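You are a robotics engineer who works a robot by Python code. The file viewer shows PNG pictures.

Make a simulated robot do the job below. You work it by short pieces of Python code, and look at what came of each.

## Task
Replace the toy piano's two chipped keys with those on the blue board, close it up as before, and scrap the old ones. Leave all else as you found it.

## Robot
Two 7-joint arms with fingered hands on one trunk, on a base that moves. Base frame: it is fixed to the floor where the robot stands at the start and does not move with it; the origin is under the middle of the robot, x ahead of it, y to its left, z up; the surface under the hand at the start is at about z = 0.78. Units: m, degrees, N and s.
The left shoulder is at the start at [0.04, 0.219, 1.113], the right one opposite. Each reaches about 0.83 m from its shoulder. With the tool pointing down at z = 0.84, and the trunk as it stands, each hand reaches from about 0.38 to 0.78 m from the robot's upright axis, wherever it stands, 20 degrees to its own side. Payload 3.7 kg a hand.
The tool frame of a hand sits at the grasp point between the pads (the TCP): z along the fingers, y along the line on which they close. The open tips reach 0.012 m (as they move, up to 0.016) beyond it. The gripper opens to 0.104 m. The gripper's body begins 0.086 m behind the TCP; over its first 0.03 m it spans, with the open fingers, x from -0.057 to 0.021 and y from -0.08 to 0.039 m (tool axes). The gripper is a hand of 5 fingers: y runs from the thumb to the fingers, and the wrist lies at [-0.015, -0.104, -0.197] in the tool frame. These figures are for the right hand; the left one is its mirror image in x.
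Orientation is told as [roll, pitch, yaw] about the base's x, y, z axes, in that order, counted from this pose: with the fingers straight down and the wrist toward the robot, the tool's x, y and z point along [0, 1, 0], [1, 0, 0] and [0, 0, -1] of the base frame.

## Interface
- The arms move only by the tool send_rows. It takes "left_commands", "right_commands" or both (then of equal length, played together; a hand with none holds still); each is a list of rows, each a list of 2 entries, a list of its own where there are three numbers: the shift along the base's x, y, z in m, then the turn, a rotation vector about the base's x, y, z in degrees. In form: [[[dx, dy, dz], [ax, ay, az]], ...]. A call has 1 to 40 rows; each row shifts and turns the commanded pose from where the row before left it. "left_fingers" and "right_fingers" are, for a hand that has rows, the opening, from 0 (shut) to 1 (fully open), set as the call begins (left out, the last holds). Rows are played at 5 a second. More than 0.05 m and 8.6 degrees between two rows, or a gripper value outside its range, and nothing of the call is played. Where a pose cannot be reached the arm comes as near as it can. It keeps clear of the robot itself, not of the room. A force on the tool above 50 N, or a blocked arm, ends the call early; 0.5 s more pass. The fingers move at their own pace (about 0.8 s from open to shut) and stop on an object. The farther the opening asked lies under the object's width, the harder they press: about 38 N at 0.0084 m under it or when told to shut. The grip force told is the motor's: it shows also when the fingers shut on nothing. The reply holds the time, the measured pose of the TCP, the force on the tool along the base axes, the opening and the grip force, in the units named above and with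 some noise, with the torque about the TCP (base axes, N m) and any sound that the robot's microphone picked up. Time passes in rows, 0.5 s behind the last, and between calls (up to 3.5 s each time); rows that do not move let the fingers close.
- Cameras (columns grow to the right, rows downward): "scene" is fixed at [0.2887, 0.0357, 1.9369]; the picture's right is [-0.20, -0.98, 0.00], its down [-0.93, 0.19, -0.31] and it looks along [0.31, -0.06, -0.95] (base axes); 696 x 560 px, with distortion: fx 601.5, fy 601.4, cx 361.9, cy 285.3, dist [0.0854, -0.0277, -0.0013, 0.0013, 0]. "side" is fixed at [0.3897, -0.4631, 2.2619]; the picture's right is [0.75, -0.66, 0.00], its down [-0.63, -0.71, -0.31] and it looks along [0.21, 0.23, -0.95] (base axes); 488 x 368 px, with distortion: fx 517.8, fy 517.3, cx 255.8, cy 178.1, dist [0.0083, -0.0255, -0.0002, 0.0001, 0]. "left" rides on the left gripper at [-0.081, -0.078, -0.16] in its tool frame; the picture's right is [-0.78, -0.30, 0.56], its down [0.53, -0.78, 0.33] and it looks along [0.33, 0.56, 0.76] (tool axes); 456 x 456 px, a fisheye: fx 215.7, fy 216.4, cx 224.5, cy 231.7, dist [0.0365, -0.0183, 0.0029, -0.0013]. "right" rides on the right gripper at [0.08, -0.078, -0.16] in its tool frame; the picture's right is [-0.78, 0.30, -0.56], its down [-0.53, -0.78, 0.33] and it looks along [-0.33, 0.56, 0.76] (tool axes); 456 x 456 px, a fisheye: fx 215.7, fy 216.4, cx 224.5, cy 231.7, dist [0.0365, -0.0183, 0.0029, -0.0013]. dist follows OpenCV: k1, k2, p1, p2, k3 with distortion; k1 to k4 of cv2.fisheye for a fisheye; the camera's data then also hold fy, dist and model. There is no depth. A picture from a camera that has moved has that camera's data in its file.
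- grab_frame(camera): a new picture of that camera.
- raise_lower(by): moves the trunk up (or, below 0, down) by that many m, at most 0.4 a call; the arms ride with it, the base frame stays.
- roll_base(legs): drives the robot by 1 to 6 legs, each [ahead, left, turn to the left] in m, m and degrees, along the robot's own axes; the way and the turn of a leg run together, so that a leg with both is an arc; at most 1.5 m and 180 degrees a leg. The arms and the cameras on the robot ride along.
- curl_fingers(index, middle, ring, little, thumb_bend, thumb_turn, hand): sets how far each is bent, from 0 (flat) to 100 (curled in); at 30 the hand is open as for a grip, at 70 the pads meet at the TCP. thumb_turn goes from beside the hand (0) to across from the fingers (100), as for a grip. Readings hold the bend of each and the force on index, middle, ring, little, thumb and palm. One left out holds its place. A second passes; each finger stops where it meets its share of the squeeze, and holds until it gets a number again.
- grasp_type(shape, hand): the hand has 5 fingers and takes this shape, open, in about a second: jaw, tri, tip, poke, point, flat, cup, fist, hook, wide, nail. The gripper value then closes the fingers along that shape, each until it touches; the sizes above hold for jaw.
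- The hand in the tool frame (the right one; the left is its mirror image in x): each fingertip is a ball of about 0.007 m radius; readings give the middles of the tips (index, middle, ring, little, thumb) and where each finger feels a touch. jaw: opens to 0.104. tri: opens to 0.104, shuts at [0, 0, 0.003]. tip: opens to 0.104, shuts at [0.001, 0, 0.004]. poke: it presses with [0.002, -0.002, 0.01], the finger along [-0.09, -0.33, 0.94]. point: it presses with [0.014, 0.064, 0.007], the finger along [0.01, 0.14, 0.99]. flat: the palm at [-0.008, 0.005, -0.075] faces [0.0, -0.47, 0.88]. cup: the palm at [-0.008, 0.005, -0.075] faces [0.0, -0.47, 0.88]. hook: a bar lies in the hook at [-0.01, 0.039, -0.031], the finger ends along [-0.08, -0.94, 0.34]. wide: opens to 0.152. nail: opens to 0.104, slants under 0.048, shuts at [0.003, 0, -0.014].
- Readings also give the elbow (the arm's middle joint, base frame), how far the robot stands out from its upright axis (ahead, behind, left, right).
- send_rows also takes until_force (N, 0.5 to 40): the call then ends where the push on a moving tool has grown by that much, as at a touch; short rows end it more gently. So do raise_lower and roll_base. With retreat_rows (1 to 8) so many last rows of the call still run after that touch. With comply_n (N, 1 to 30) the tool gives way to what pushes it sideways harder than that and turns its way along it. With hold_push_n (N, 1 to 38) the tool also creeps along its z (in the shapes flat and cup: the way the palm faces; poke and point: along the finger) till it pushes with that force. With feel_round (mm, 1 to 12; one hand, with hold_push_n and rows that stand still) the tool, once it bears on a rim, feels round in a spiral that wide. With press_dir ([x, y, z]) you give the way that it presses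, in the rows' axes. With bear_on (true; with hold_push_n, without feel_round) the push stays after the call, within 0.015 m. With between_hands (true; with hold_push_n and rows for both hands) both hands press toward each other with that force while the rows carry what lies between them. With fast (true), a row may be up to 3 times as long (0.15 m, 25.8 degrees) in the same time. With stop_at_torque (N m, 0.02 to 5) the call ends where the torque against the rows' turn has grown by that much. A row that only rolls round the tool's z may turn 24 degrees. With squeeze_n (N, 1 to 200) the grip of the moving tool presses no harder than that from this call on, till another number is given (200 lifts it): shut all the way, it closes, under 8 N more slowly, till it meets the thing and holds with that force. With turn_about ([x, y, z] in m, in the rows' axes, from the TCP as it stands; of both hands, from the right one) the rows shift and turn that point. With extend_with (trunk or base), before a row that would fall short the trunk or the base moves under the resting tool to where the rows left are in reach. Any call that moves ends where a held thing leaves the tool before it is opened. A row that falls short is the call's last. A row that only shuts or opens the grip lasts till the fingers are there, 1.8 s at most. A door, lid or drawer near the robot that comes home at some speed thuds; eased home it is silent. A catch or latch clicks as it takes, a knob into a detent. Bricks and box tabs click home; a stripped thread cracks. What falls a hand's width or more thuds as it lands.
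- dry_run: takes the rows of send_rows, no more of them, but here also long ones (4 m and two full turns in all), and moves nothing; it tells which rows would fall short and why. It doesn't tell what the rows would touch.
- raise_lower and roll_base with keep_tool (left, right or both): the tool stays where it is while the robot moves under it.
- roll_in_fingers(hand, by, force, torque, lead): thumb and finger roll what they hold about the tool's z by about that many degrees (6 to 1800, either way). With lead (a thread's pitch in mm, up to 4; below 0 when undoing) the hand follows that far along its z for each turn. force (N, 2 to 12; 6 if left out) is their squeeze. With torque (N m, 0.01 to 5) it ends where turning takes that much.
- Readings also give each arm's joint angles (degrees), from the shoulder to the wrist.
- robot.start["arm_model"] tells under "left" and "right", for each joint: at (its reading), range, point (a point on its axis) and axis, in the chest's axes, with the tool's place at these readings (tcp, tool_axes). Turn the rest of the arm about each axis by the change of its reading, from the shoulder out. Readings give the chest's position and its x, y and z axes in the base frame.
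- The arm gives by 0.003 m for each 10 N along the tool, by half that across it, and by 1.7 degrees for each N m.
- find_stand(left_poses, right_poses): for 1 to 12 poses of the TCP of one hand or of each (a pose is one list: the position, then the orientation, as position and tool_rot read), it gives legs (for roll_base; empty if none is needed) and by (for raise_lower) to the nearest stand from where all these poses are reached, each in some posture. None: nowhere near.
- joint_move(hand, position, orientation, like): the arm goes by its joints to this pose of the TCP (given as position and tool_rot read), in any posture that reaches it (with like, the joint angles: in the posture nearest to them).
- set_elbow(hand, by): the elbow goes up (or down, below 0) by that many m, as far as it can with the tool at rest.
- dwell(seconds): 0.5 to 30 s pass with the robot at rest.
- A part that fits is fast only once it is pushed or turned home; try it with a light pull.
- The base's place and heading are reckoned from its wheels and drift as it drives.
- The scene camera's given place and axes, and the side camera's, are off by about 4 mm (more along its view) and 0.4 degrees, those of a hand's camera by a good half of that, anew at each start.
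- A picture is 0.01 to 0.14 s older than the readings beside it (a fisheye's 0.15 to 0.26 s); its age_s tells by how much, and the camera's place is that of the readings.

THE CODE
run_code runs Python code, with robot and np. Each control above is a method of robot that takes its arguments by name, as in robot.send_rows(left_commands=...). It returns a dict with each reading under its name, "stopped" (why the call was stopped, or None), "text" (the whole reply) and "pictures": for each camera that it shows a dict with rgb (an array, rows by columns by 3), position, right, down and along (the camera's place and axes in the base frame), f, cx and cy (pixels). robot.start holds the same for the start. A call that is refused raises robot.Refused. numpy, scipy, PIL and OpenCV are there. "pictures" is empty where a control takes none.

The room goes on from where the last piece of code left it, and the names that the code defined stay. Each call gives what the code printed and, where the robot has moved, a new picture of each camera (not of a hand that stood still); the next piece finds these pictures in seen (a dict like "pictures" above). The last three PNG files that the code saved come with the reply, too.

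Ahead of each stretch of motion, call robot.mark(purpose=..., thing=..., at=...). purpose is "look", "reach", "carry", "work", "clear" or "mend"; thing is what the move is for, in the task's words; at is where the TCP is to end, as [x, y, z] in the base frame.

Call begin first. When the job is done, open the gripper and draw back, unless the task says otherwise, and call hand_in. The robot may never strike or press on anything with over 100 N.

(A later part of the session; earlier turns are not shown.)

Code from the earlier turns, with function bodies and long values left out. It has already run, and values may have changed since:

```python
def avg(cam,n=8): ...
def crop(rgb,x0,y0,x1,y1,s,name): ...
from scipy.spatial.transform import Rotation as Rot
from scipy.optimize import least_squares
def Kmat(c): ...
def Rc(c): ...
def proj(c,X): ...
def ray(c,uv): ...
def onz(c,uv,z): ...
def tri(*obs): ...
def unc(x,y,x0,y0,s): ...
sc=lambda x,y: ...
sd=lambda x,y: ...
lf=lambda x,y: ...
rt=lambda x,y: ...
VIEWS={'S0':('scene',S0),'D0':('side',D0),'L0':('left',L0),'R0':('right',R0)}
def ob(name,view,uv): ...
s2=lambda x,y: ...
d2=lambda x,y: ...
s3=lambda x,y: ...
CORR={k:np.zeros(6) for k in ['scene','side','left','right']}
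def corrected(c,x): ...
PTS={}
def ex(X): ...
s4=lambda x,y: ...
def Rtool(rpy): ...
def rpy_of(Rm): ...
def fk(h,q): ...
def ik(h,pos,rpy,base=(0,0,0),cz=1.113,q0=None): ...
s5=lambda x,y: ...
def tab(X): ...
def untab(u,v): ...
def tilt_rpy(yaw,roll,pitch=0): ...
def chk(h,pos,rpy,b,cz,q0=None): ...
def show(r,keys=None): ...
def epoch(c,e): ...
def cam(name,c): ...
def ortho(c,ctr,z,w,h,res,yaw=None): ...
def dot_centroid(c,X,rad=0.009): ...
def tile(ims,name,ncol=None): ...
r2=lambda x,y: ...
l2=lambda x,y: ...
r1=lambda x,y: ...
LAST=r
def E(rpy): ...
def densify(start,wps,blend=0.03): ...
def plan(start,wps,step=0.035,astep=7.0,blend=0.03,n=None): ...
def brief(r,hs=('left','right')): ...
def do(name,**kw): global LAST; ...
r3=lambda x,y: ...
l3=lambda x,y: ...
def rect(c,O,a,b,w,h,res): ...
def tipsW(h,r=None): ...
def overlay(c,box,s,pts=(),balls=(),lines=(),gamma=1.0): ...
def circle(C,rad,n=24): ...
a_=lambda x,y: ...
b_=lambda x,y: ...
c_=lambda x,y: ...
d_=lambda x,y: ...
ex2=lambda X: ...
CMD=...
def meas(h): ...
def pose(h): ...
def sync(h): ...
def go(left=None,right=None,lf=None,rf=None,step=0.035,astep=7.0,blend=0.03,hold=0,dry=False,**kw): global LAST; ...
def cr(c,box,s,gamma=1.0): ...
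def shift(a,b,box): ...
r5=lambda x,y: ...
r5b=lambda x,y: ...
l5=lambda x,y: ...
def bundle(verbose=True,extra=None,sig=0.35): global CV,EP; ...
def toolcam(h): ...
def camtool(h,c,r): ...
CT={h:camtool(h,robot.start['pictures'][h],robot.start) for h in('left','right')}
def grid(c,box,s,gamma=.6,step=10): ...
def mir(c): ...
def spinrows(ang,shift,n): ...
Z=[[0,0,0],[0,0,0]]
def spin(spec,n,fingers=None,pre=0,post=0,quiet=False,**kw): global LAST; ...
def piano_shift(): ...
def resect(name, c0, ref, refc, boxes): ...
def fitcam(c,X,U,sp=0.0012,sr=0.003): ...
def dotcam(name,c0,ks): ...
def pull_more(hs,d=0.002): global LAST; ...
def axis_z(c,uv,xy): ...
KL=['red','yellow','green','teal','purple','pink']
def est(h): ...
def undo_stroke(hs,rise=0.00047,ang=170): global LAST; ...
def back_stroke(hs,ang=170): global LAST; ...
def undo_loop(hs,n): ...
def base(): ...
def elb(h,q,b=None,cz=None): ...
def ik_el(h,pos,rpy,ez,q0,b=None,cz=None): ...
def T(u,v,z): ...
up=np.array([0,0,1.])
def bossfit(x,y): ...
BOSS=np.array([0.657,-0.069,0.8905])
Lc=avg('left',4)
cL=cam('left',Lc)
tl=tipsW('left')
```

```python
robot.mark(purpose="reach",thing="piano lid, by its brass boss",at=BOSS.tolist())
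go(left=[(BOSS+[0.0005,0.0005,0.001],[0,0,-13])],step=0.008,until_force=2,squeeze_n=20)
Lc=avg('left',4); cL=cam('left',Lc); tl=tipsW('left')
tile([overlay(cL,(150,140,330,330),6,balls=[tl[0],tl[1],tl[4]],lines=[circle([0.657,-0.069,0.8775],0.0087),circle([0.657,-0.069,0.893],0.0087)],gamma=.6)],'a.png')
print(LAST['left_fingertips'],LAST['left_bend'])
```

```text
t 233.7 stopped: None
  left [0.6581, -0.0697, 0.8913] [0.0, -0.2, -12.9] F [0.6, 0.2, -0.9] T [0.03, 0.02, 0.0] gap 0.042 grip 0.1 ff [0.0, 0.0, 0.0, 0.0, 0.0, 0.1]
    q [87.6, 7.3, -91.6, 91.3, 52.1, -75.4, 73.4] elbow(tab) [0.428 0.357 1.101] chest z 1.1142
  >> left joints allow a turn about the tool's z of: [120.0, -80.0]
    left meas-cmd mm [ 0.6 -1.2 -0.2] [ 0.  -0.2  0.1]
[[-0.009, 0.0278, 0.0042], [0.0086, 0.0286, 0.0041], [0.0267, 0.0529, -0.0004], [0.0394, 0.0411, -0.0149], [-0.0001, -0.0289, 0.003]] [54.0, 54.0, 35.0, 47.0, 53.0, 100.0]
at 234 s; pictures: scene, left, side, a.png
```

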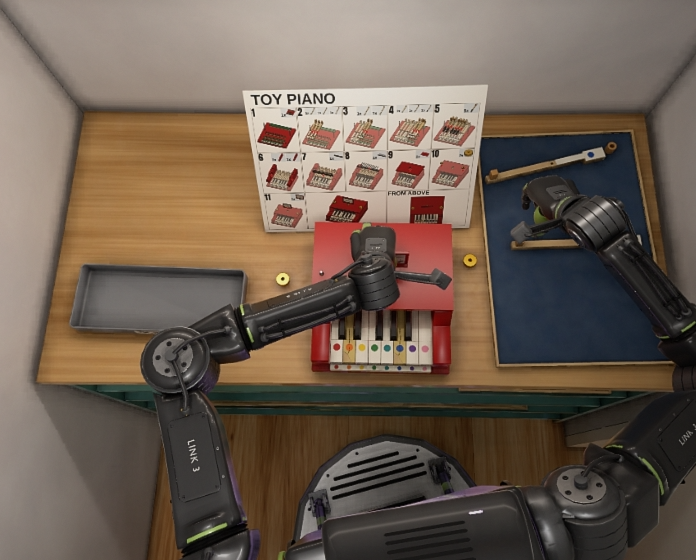

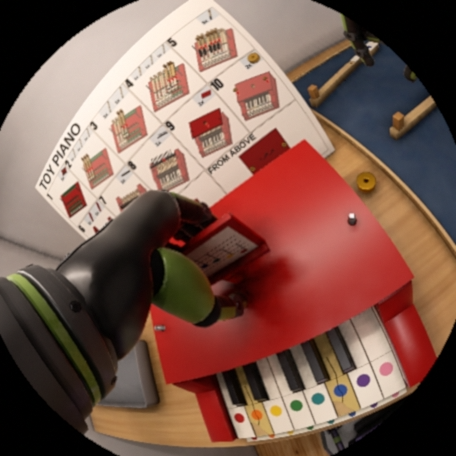

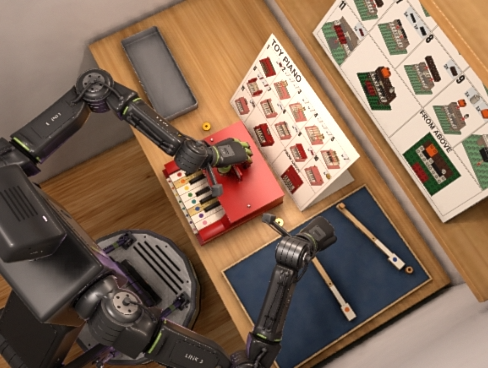

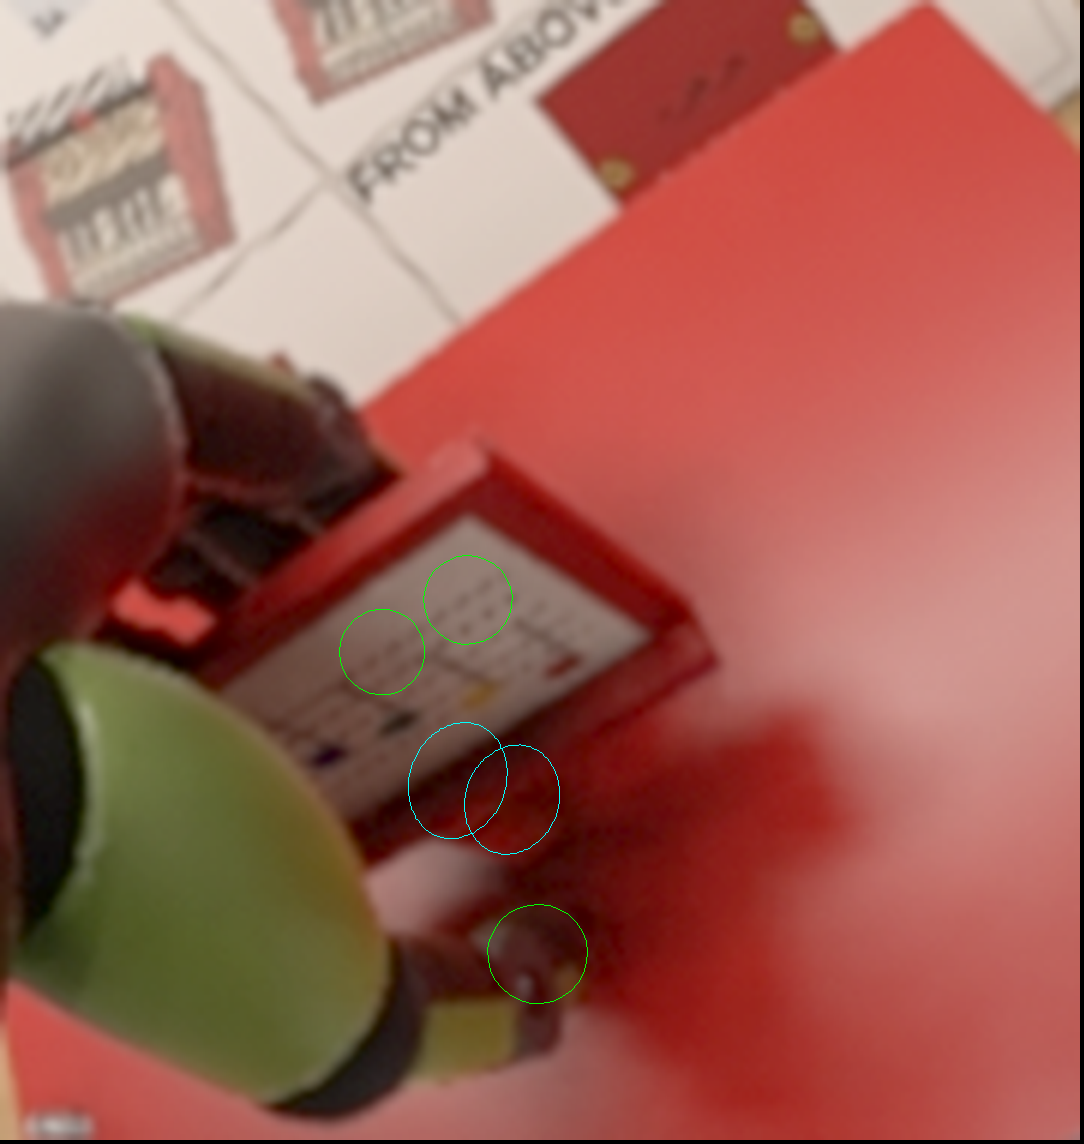

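```python
def tcp_from_cam(h,c):
    # hand pose implied by a resected camera
    ct=corrected(CT[h],CORR[h]); Rt=Rc(c).T@Rc(ct); return np.array(c['position'])-Rt@ct['position'],rpy_of(Rt)
c=dotcam('left',Lc,KL); print(c['rms'],tcp_from_cam('left',c))
for i in range(3):
    do('curl_fingers',hand='left',index=76,middle=76,thumb_bend=76); print(LAST['left_fingertips'],LAST['left_bend'])
    if LAST['left_finger forces'][4]>5: break
```

```text
0.04460175624777332 (array([ 0.6592, -0.0693,  0.8905]), array([ -0.0152,  -0.1145, -13.1734]))
t 235.0 stopped: None
  left [0.6566, -0.0705, 0.892] [0.0, 0.2, -13.2] F [-4.1, 2.1, 1.2] T [-0.01, 0.1, -0.02] gap 0.012 grip 15.7 ff [7.5, 8.1, 0.0, 0.0, 15.7, 0.0]
    q [87.6, 7.3, -91.6, 91.4, 52.4, -75.4, 73.3] elbow(tab) [0.425 0.359 1.102] chest z 1.114
  >> left_mean force: [-2.02, 0.63, 0.17]
  >> left_touch: [[-0.004, 0.0099, 0.0018], [0.0068, 0.0067, 0.0042], -, -, [-0.0007, -0.0077, 0.0045]]
  >> right_mean force: [0.24, 0.0, -0.05]
[[-0.007, 0.0135, 0.0011], [0.0108, 0.0103, -0.0015], [0.0267, 0.0601, 0.0007], [0.0432, 0.0555, -0.0177], [-0.0004, -0.0129, 0.0044]] [67.0, 71.0, 30.0, 32.0, 69.0, 100.0]
at 235 s; pictures: scene, left, side
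```

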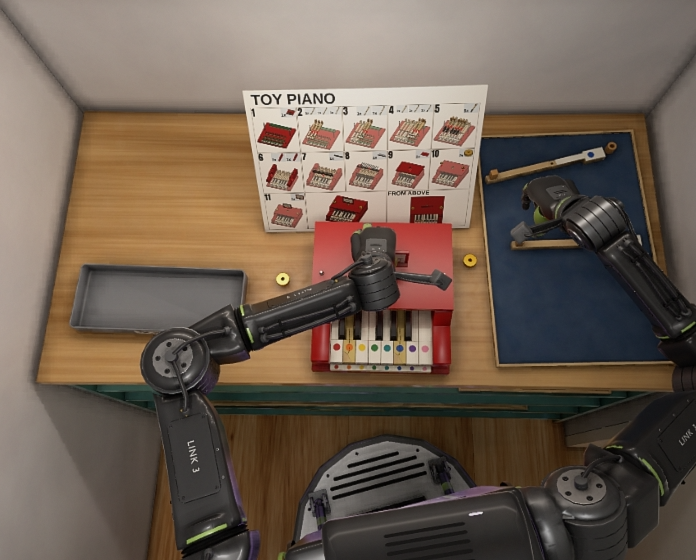

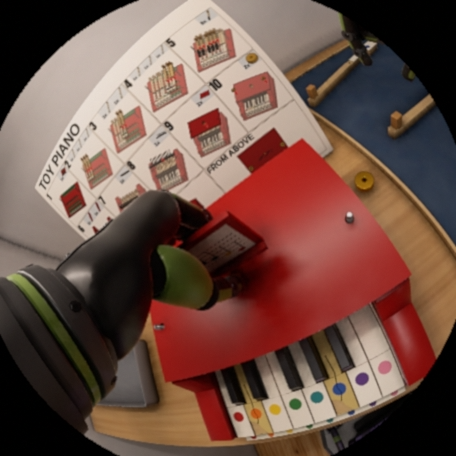

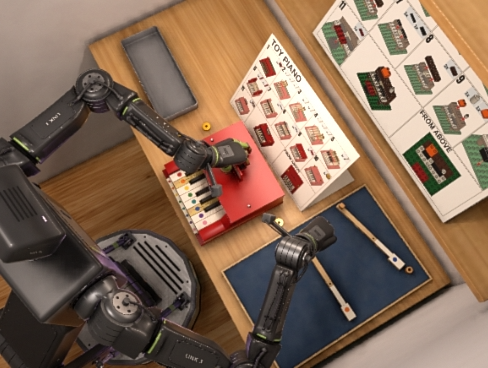

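```python
LID_REF=avg('left',4); cLID=dotcam('left',LID_REF,KL); print(tcp_from_cam('left',cLID))
CMD['left']=[np.array([0.6575,-0.0692,0.8912]),np.array([0,0,-13.])]
robot.mark(purpose="carry",thing="piano lid: lift off the studs",at=(BOSS+0.02*up).tolist())
go(left=[(CMD['left'][0]+[-0.001,0.0005,0.002],[0,0,-13]),(CMD['left'][0]+[-0.001,0.0005,0.018],[0,0,-13])],step=0.005,until_force=9,hold=3,blend=0.001)
Ld=avg('left',4); print(LAST['left_fingertips'])
tile([cr(LID_REF,(140,120,440,420),2.2,.7),cr(Ld,(140,120,440,420),2.2,.7)],'a.png')
```

```text
(array([ 0.6575, -0.0697,  0.8908]), array([ -0.1772,  -0.0159, -13.301 ]))
t 236.9 stopped: None
  left [0.6555, -0.0705, 0.9089] [-0.1, 0.0, -13.3] F [-2.1, -5.5, -3.6] T [0.03, 0.07, -0.03] gap 0.0125 grip 15.6 ff [9.1, 6.6, 0.1, 0.0, 14.3, 0.0]
    q [89.0, 7.6, -90.1, 92.1, 53.9, -76.7, 72.6] elbow(tab) [0.425 0.357 1.107] chest z 1.1139
  >> left_mean force: [-2.4, -4.82, -4.36]
  >> left_touch: [[-0.005, 0.0101, 0.002], [0.0072, 0.0055, 0.0047], -, -, [-0.002, -0.0077, 0.0035]]
  >> right_mean force: [-0.26, -0.34, 0.17]
  >> left joints allow a turn about the tool's z of: [120.0, -80.0]
    left meas-cmd mm [-1.  -1.8 -0.3] [-0.1  0.  -0.3]
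[[-0.007, 0.0135, 0.0011], [0.0108, 0.0103, -0.0015], [0.0267, 0.0601, 0.0007], [0.0429, 0.057, -0.0192], [-0.0024, -0.0126, 0.0041]]
at 237 s; pictures: scene, left, side, a.png
```

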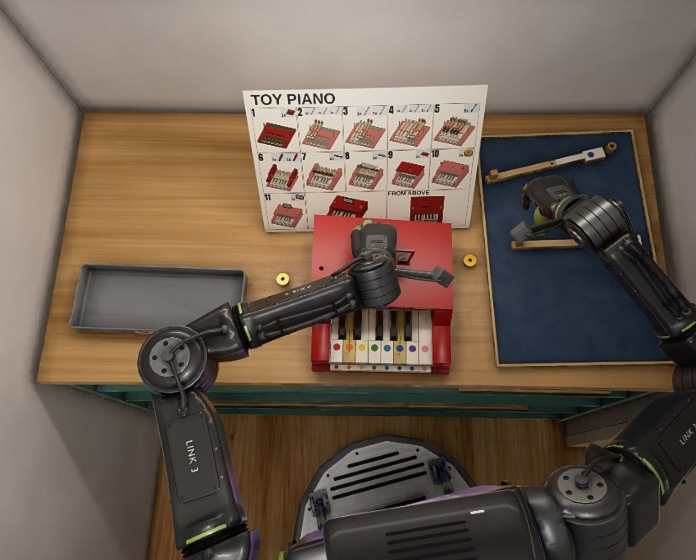

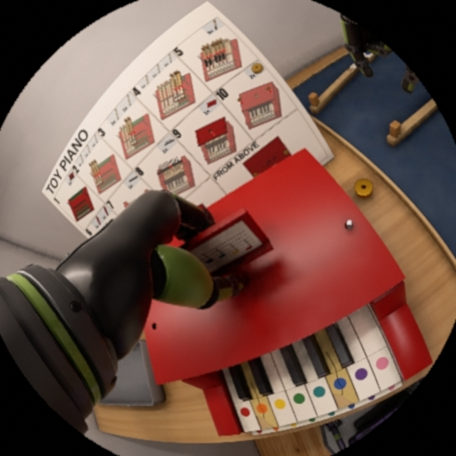

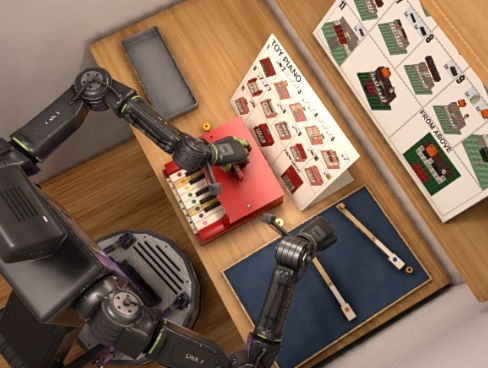

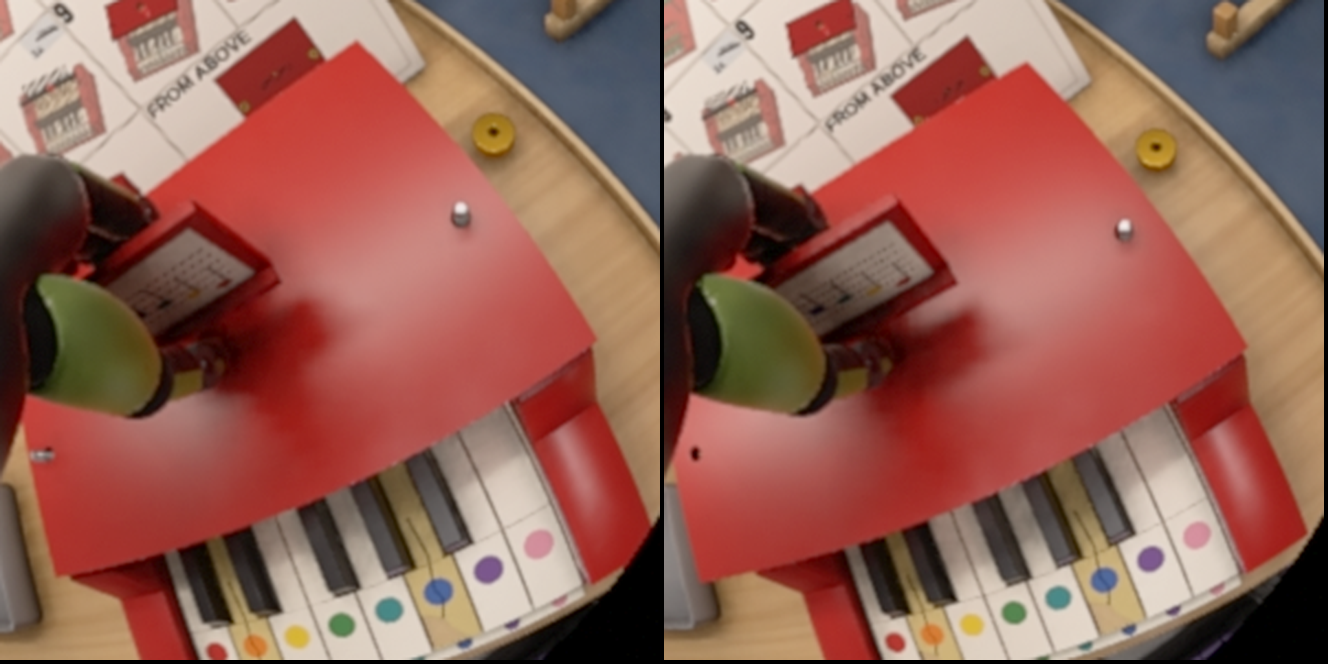

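```python
def nudge(h,d,rot=(0,0,0),hold=3,**kw):
    global LAST
    LAST=robot.send_rows(**{h+'_commands':[[list(map(float,d)),list(map(float,rot))]]+[Z]*hold},**kw)
    CMD[h]=[CMD[h][0]+np.array(d),(Rot.from_rotvec(rot,degrees=True)*E(CMD[h][1])).as_euler('xyz',degrees=True)]
    print(LAST['clock'],LAST['stopped'],LAST[h+'_position'],LAST[h+'_tool_rot'],'F',LAST.get(h+'_mean force',LAST[h+'_contact_force']),'T',LAST[h+'_torque'],LAST[h+'_finger forces'])
    for l in LAST['text'].split('\n'):
        if 'sound' in l or 'heard' in l: print(l)
robot.mark(purpose="mend",thing="piano lid dragging on its right stud",at=(BOSS+0.02*up).tolist())
nudge('left',[-0.001,-0.002,0])
Le=avg('left',3); tile([cr(Ld,(300,170,400,270),6,.7),cr(Le,(300,170,400,270),6,.7)],'a.png')
```

```text
237.8 None [0.6556, -0.0706, 0.9087] [-0.1, -0.1, -13.1] F [-0.95, -1.94, -3.53] T [0.04, 0.08, -0.08] [8.9, 8.3, 0.0, 0.1, 14.3, 0.0]
at 238 s; pictures: scene, side, a.png
```

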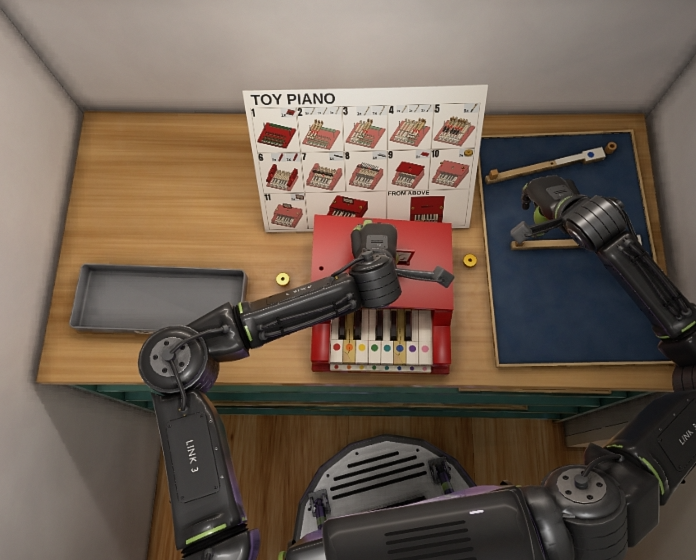

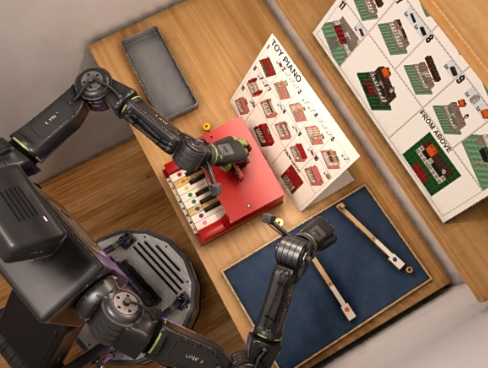

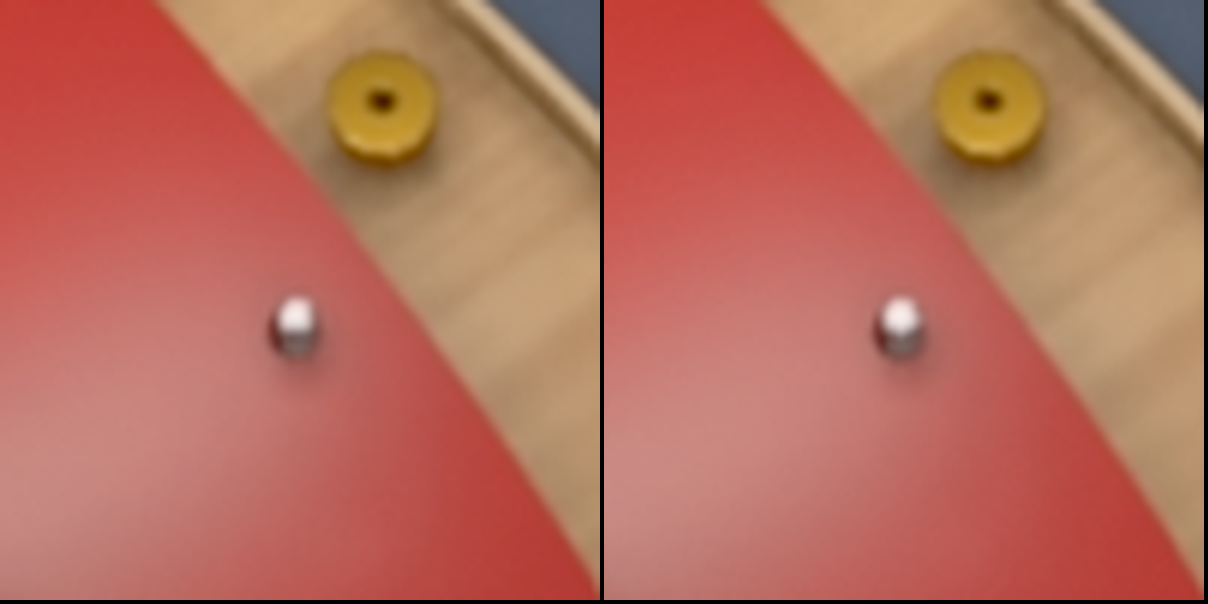

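```python
nudge('left',[-0.0008,-0.0017,0])
nudge('left',[0,0,0.004])
Lf=avg('left',3); tile([cr(Le,(300,170,400,270),6,.7),cr(Lf,(300,170,400,270),6,.7)],'a.png')
```

```text
238.7 None [0.6556, -0.0708, 0.9087] [0.0, -0.1, -13.0] F [-0.09, 1.63, -2.38] T [0.02, -0.01, -0.01] [8.6, 11.3, 0.0, 0.0, 13.9, 0.0]
241.0 None [0.6556, -0.0708, 0.9101] [0.0, 0.0, -13.1] F [0.46, 2.22, -2.51] T [0.06, 0.04, -0.05] [9.0, 10.7, 0.1, 0.1, 13.9, 0.1]
at 241 s; pictures: scene, side, a.png
```

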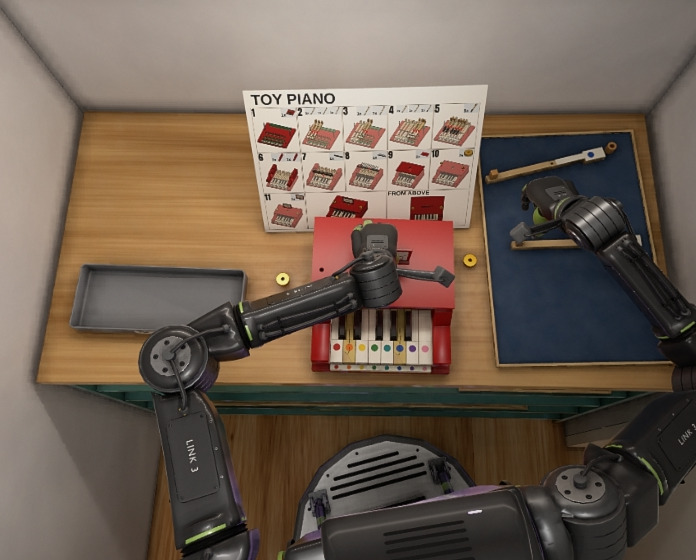

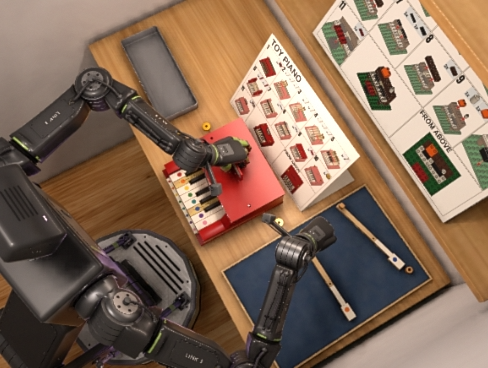

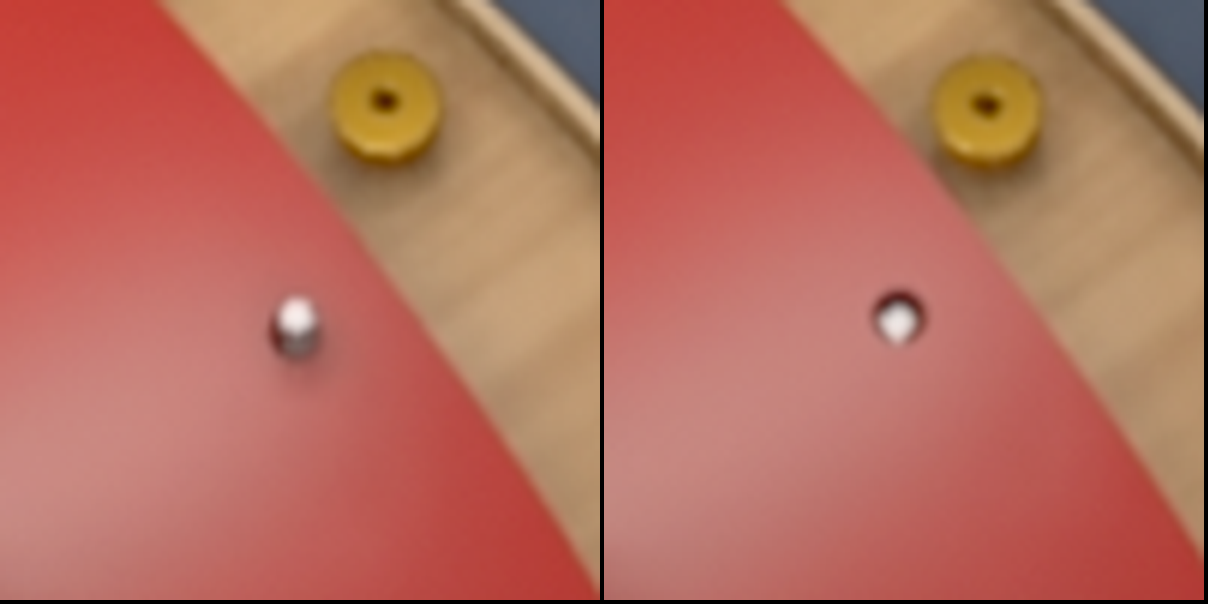

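```python
robot.mark(purpose="carry",thing="piano lid: lift clear",at=(BOSS+0.045*up).tolist())
do('send_rows',left_commands=[[[0.0003,0.0012,0.001],[0,0,0]],[[0,0,0.004],[0,0,0]],[[0,0,0.006],[0,0,0]],[[0,0,0.008],[0,0,0]],[[0,0,0.006],[0,0,0]],Z,Z,Z],until_force=6)
CMD['left']=[est('left'),np.array([0,0,-13.])]
Lg=avg('left',4); Sg=avg('scene',3)
tile([cr(LID_REF,(140,120,440,420),2.2,.7),cr(Lg,(140,120,440,420),2.2,.7)],'a.png'); print(LAST['left_fingertips'],piano_shift())
```

```text
t 242.9 stopped: None
  left [0.6546, -0.0712, 0.9385] [-0.1, -0.1, -13.1] F [-0.1, -0.3, -2.2] T [-0.02, 0.04, -0.01] gap 0.0116 grip 15.2 ff [8.5, 8.6, 0.0, 0.0, 13.8, 0.0]
    q [92.1, 7.2, -88.5, 91.9, 57.0, -78.7, 71.8] elbow(tab) [0.425 0.357 1.125] chest z 1.1151
  >> left_mean force: [-0.01, 0.0, -2.26]
  >> left_touch: [[-0.0054, 0.0111, 0.0019], [0.0071, 0.0058, 0.004], -, -, [-0.0024, -0.0076, 0.0041]]
  >> right_mean force: [-0.14, -0.06, 0.32]
  >> left joints allow a turn about the tool's z of: [120.0, -80.0]
[[-0.007, 0.0144, 0.0015], [0.0108, 0.0103, -0.0015], [0.0267, 0.0601, 0.0007], [0.0429, 0.057, -0.0192], [-0.0034, -0.012, 0.0041]] (0.967, array([-0.1143,  0.1037], dtype=float32))
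at 243 s; pictures: scene, left, side, a.png
```

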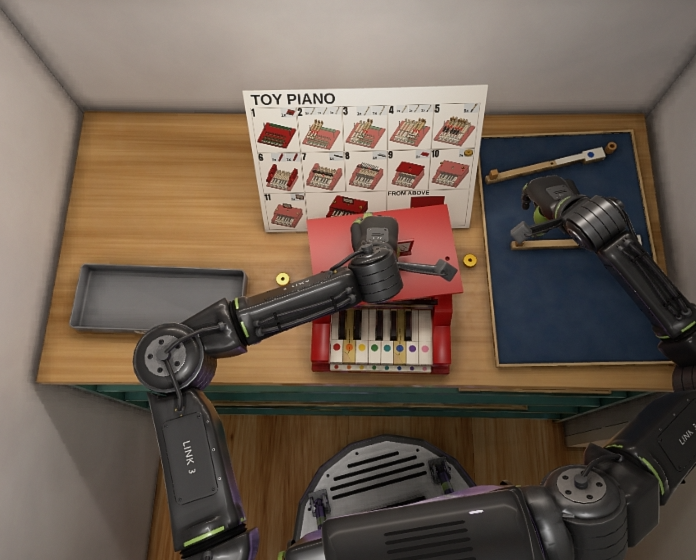

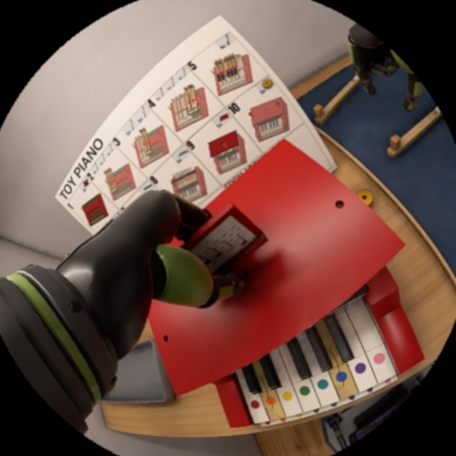

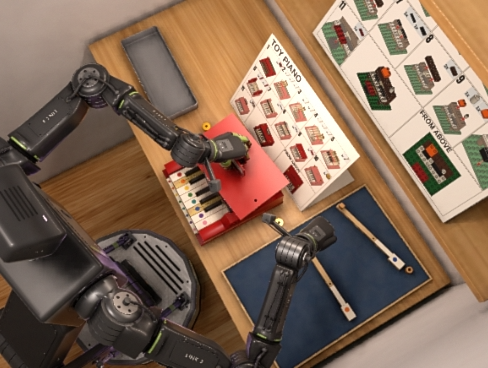

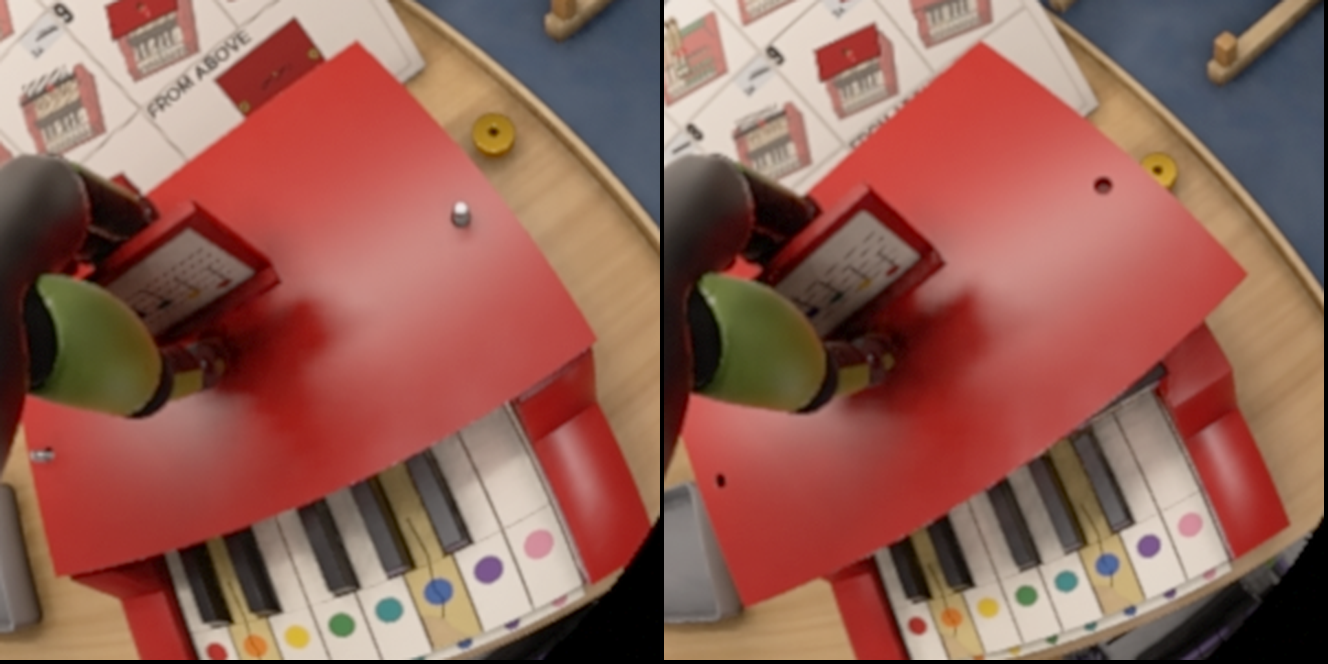

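```python
def RZ(a): return Rot.from_euler('z',a,degrees=True).as_matrix()
LIDC=np.array([0.657,-0.069,0.8772])
LM={k:RZ(13)@(np.r_[PTS[k][:2],0.8772]-LIDC) for k in['lidFL','lidFR','lidBL','lidBR','nutL','nutR']}
print(LM)
def fit_rigid(model,obs,x0,prior=None):
    # obs: list of (cam, key, uv); x = position, roll pitch yaw
    def f(x):
        Rm=E(x[3:]).as_matrix(); r=[(proj(c,x[:3]+Rm@model[k])[0]-np.array(uv))/0.4 for c,k,uv in obs]
        if prior is not None: r.append((x-np.array(x0))/np.array(prior))
        return np.concatenate(r)
    s=least_squares(f,np.array(x0,float),x_scale=[1e-3]*3+[0.5]*3,loss='soft_l1'); return s.x,np.round(s.fun[:2*len(obs)]*0.4,1)
cg=dotcam('left',Lg,KL); print(tcp_from_cam('left',cg))
tile([grid(Lg,(265,125,315,165),7,.8),grid(Lg,(375,220,425,260),7,.8),grid(Lg,(150,370,200,410),7,.8),grid(Lg,(315,185,365,225),7,.8),grid(Lg,(140,320,190,360),7,.8),grid(Sg,(285,200,335,240),7,.8),grid(Sg,(425,190,475,230),7,.8),grid(Sg,(440,270,490,310),7,.8)],'a.png',4)
```

```text
{'lidFL': array([-0.0795,  0.1282,  0.    ]), 'lidFR': array([-0.0797, -0.1291,  0.    ]), 'lidBL': array([0.0876, 0.1291, 0.    ]), 'lidBR': array([ 0.0889, -0.1278,  0.    ]), 'nutL': array([-0.0157,  0.1114,  0.    ]), 'nutR': array([-0.0153, -0.1114,  0.    ])}
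(array([ 0.6565, -0.0708,  0.9366]), array([ -0.0519,  -0.1028, -13.1236]))
at 243 s; pictures: a.png
```

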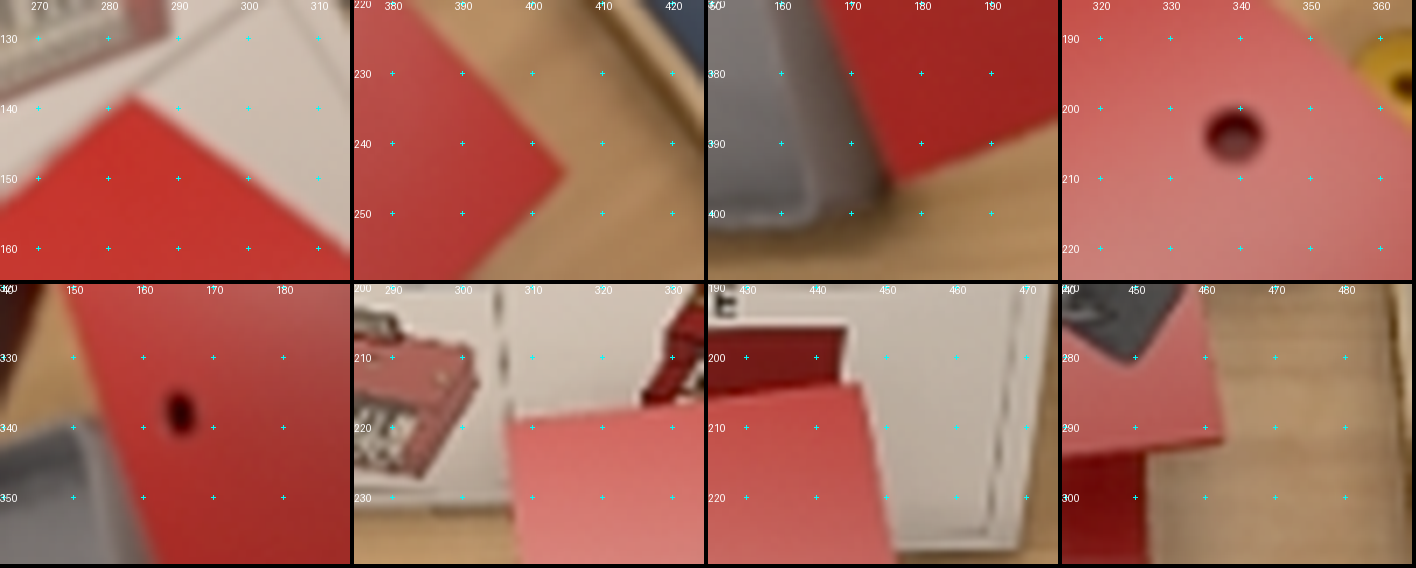

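```python
Sc=cam('scene',Sg)
obs=[(cg,'lidBR',(283.3,137.5)),(cg,'lidFR',(405,244.2)),(cg,'lidFL',(176.3,395.8)),(cg,'nutR',(339.1,203.9)),(cg,'nutL',(165.3,338.1)),(Sc,'lidBL',(306.2,219)),(Sc,'lidBR',(446.3,203.4)),(Sc,'lidFR',(462.5,291.5))]
x,res=fit_rigid(LM,obs,[0.657,-0.07,0.92,0,0,-5]); print(x,res)
for u,v,y in [(0.768,0.462,-21),(0.772,0.462,-19)]:
    p=T(u,v,0.803); print(chk('left',p,[0,0,y],base(),LAST['chest position'][2],LAST['left_joint angles']))
    print(robot.dry_run(left_commands=[[(T(0.67,0.45,0.935)-CMD['left'][0]).tolist(),[0,0,y+13]],[(p-T(0.67,0.45,0.935)).tolist(),[0,0,0]]])['text'])
```

```text
[ 0.658  -0.0716  0.9228  2.5725 -2.2536 -3.9266] [-0.6  0.2  0.1 -0.   0.1 -0.3 -0.1  0.2 -0.5 -0.1  0.2  0.2  0.2 -0.   0.9  0.1]
(0.0, [74, 20, -66, 27, 82, -50, -26], [0.38, 0.42, 1.04], 0.602)
every row is in reach
left fingertips at the last pose, as now bent (base frame): [[0.861, 0.275, 0.801], [0.863, 0.294, 0.804], [0.916, 0.291, 0.803], [0.919, 0.307, 0.822], [0.838, 0.289, 0.799]]
(0.0, [74, 19, -67, 25, 82, -49, -24], [0.39, 0.41, 1.04], 0.604)
every row is in reach
left fingertips at the last pose, as now bent (base frame): [[0.866, 0.275, 0.801], [0.867, 0.293, 0.804], [0.919, 0.292, 0.803], [0.922, 0.308, 0.822], [0.842, 0.287, 0.799]]
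at 243 s; pictures: scene, side
```

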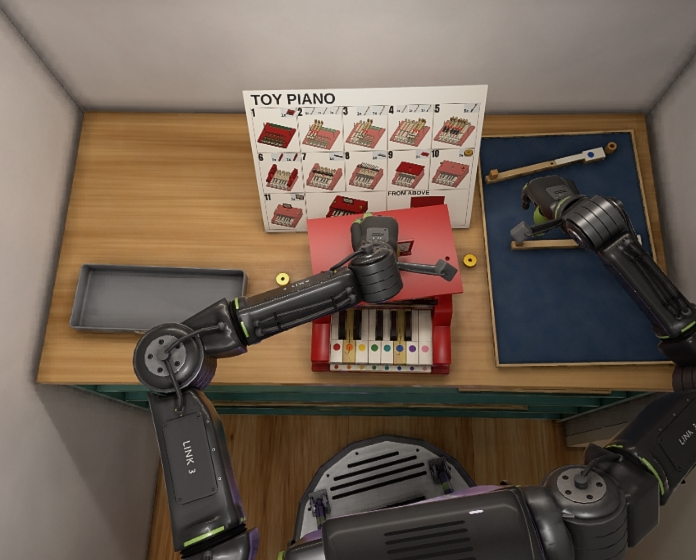

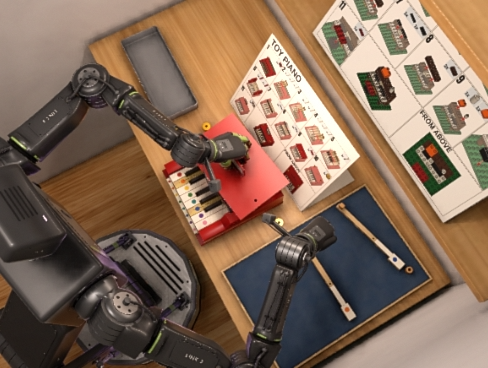

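```python
PLID=T(0.769,0.464,0.803)
robot.mark(purpose="carry",thing="piano lid: park behind the tray",at=PLID.tolist())
go(left=[(T(0.665,0.462,0.935),[0,0,-21]),(PLID+0.09*up,[0,0,-21]),(PLID+0.045*up,[0,0,-21])],step=0.025,blend=0.05,hold=2)
Sh=avg('scene',8); Dh=avg('side',8); Lh=avg('left',3)
crop(Sh['rgb'],295,215,470,390,7,'a.png'); crop(Sh['rgb'],50,110,300,350,4,'b.png'); crop(Dh['rgb'],150,110,300,260,8,'c.png')
```

```text
t 248.2 stopped: None
  left [0.8527, 0.2894, 0.8493] [-0.1, -0.1, -21.3] F [-0.2, -0.4, -2.6] T [0.02, 0.01, -0.01] gap 0.0114 grip 14.8 ff [8.6, 8.8, 0.0, 0.0, 13.7, 0.0]
    q [80.3, 24.4, -78.2, 33.0, 91.4, -51.1, -21.0] elbow(tab) [0.382 0.441 1.069] chest z 1.1138
  >> left_mean force: [-0.4, 0.0, -2.48]
  >> left_touch: [[-0.0055, 0.0104, 0.0025], [0.0066, 0.0068, 0.0043], -, -, [-0.0029, -0.007, 0.0046]]
  >> right_mean force: [0.25, 0.07, -0.23]
  >> left joints allow a turn about the tool's z of: [0.0, -80.0]
    left meas-cmd mm [2.  1.4 1.3] [-0.1 -0.1 -0.3]
at 248 s; pictures: scene, left, side, a.png, b.png, c.png
```

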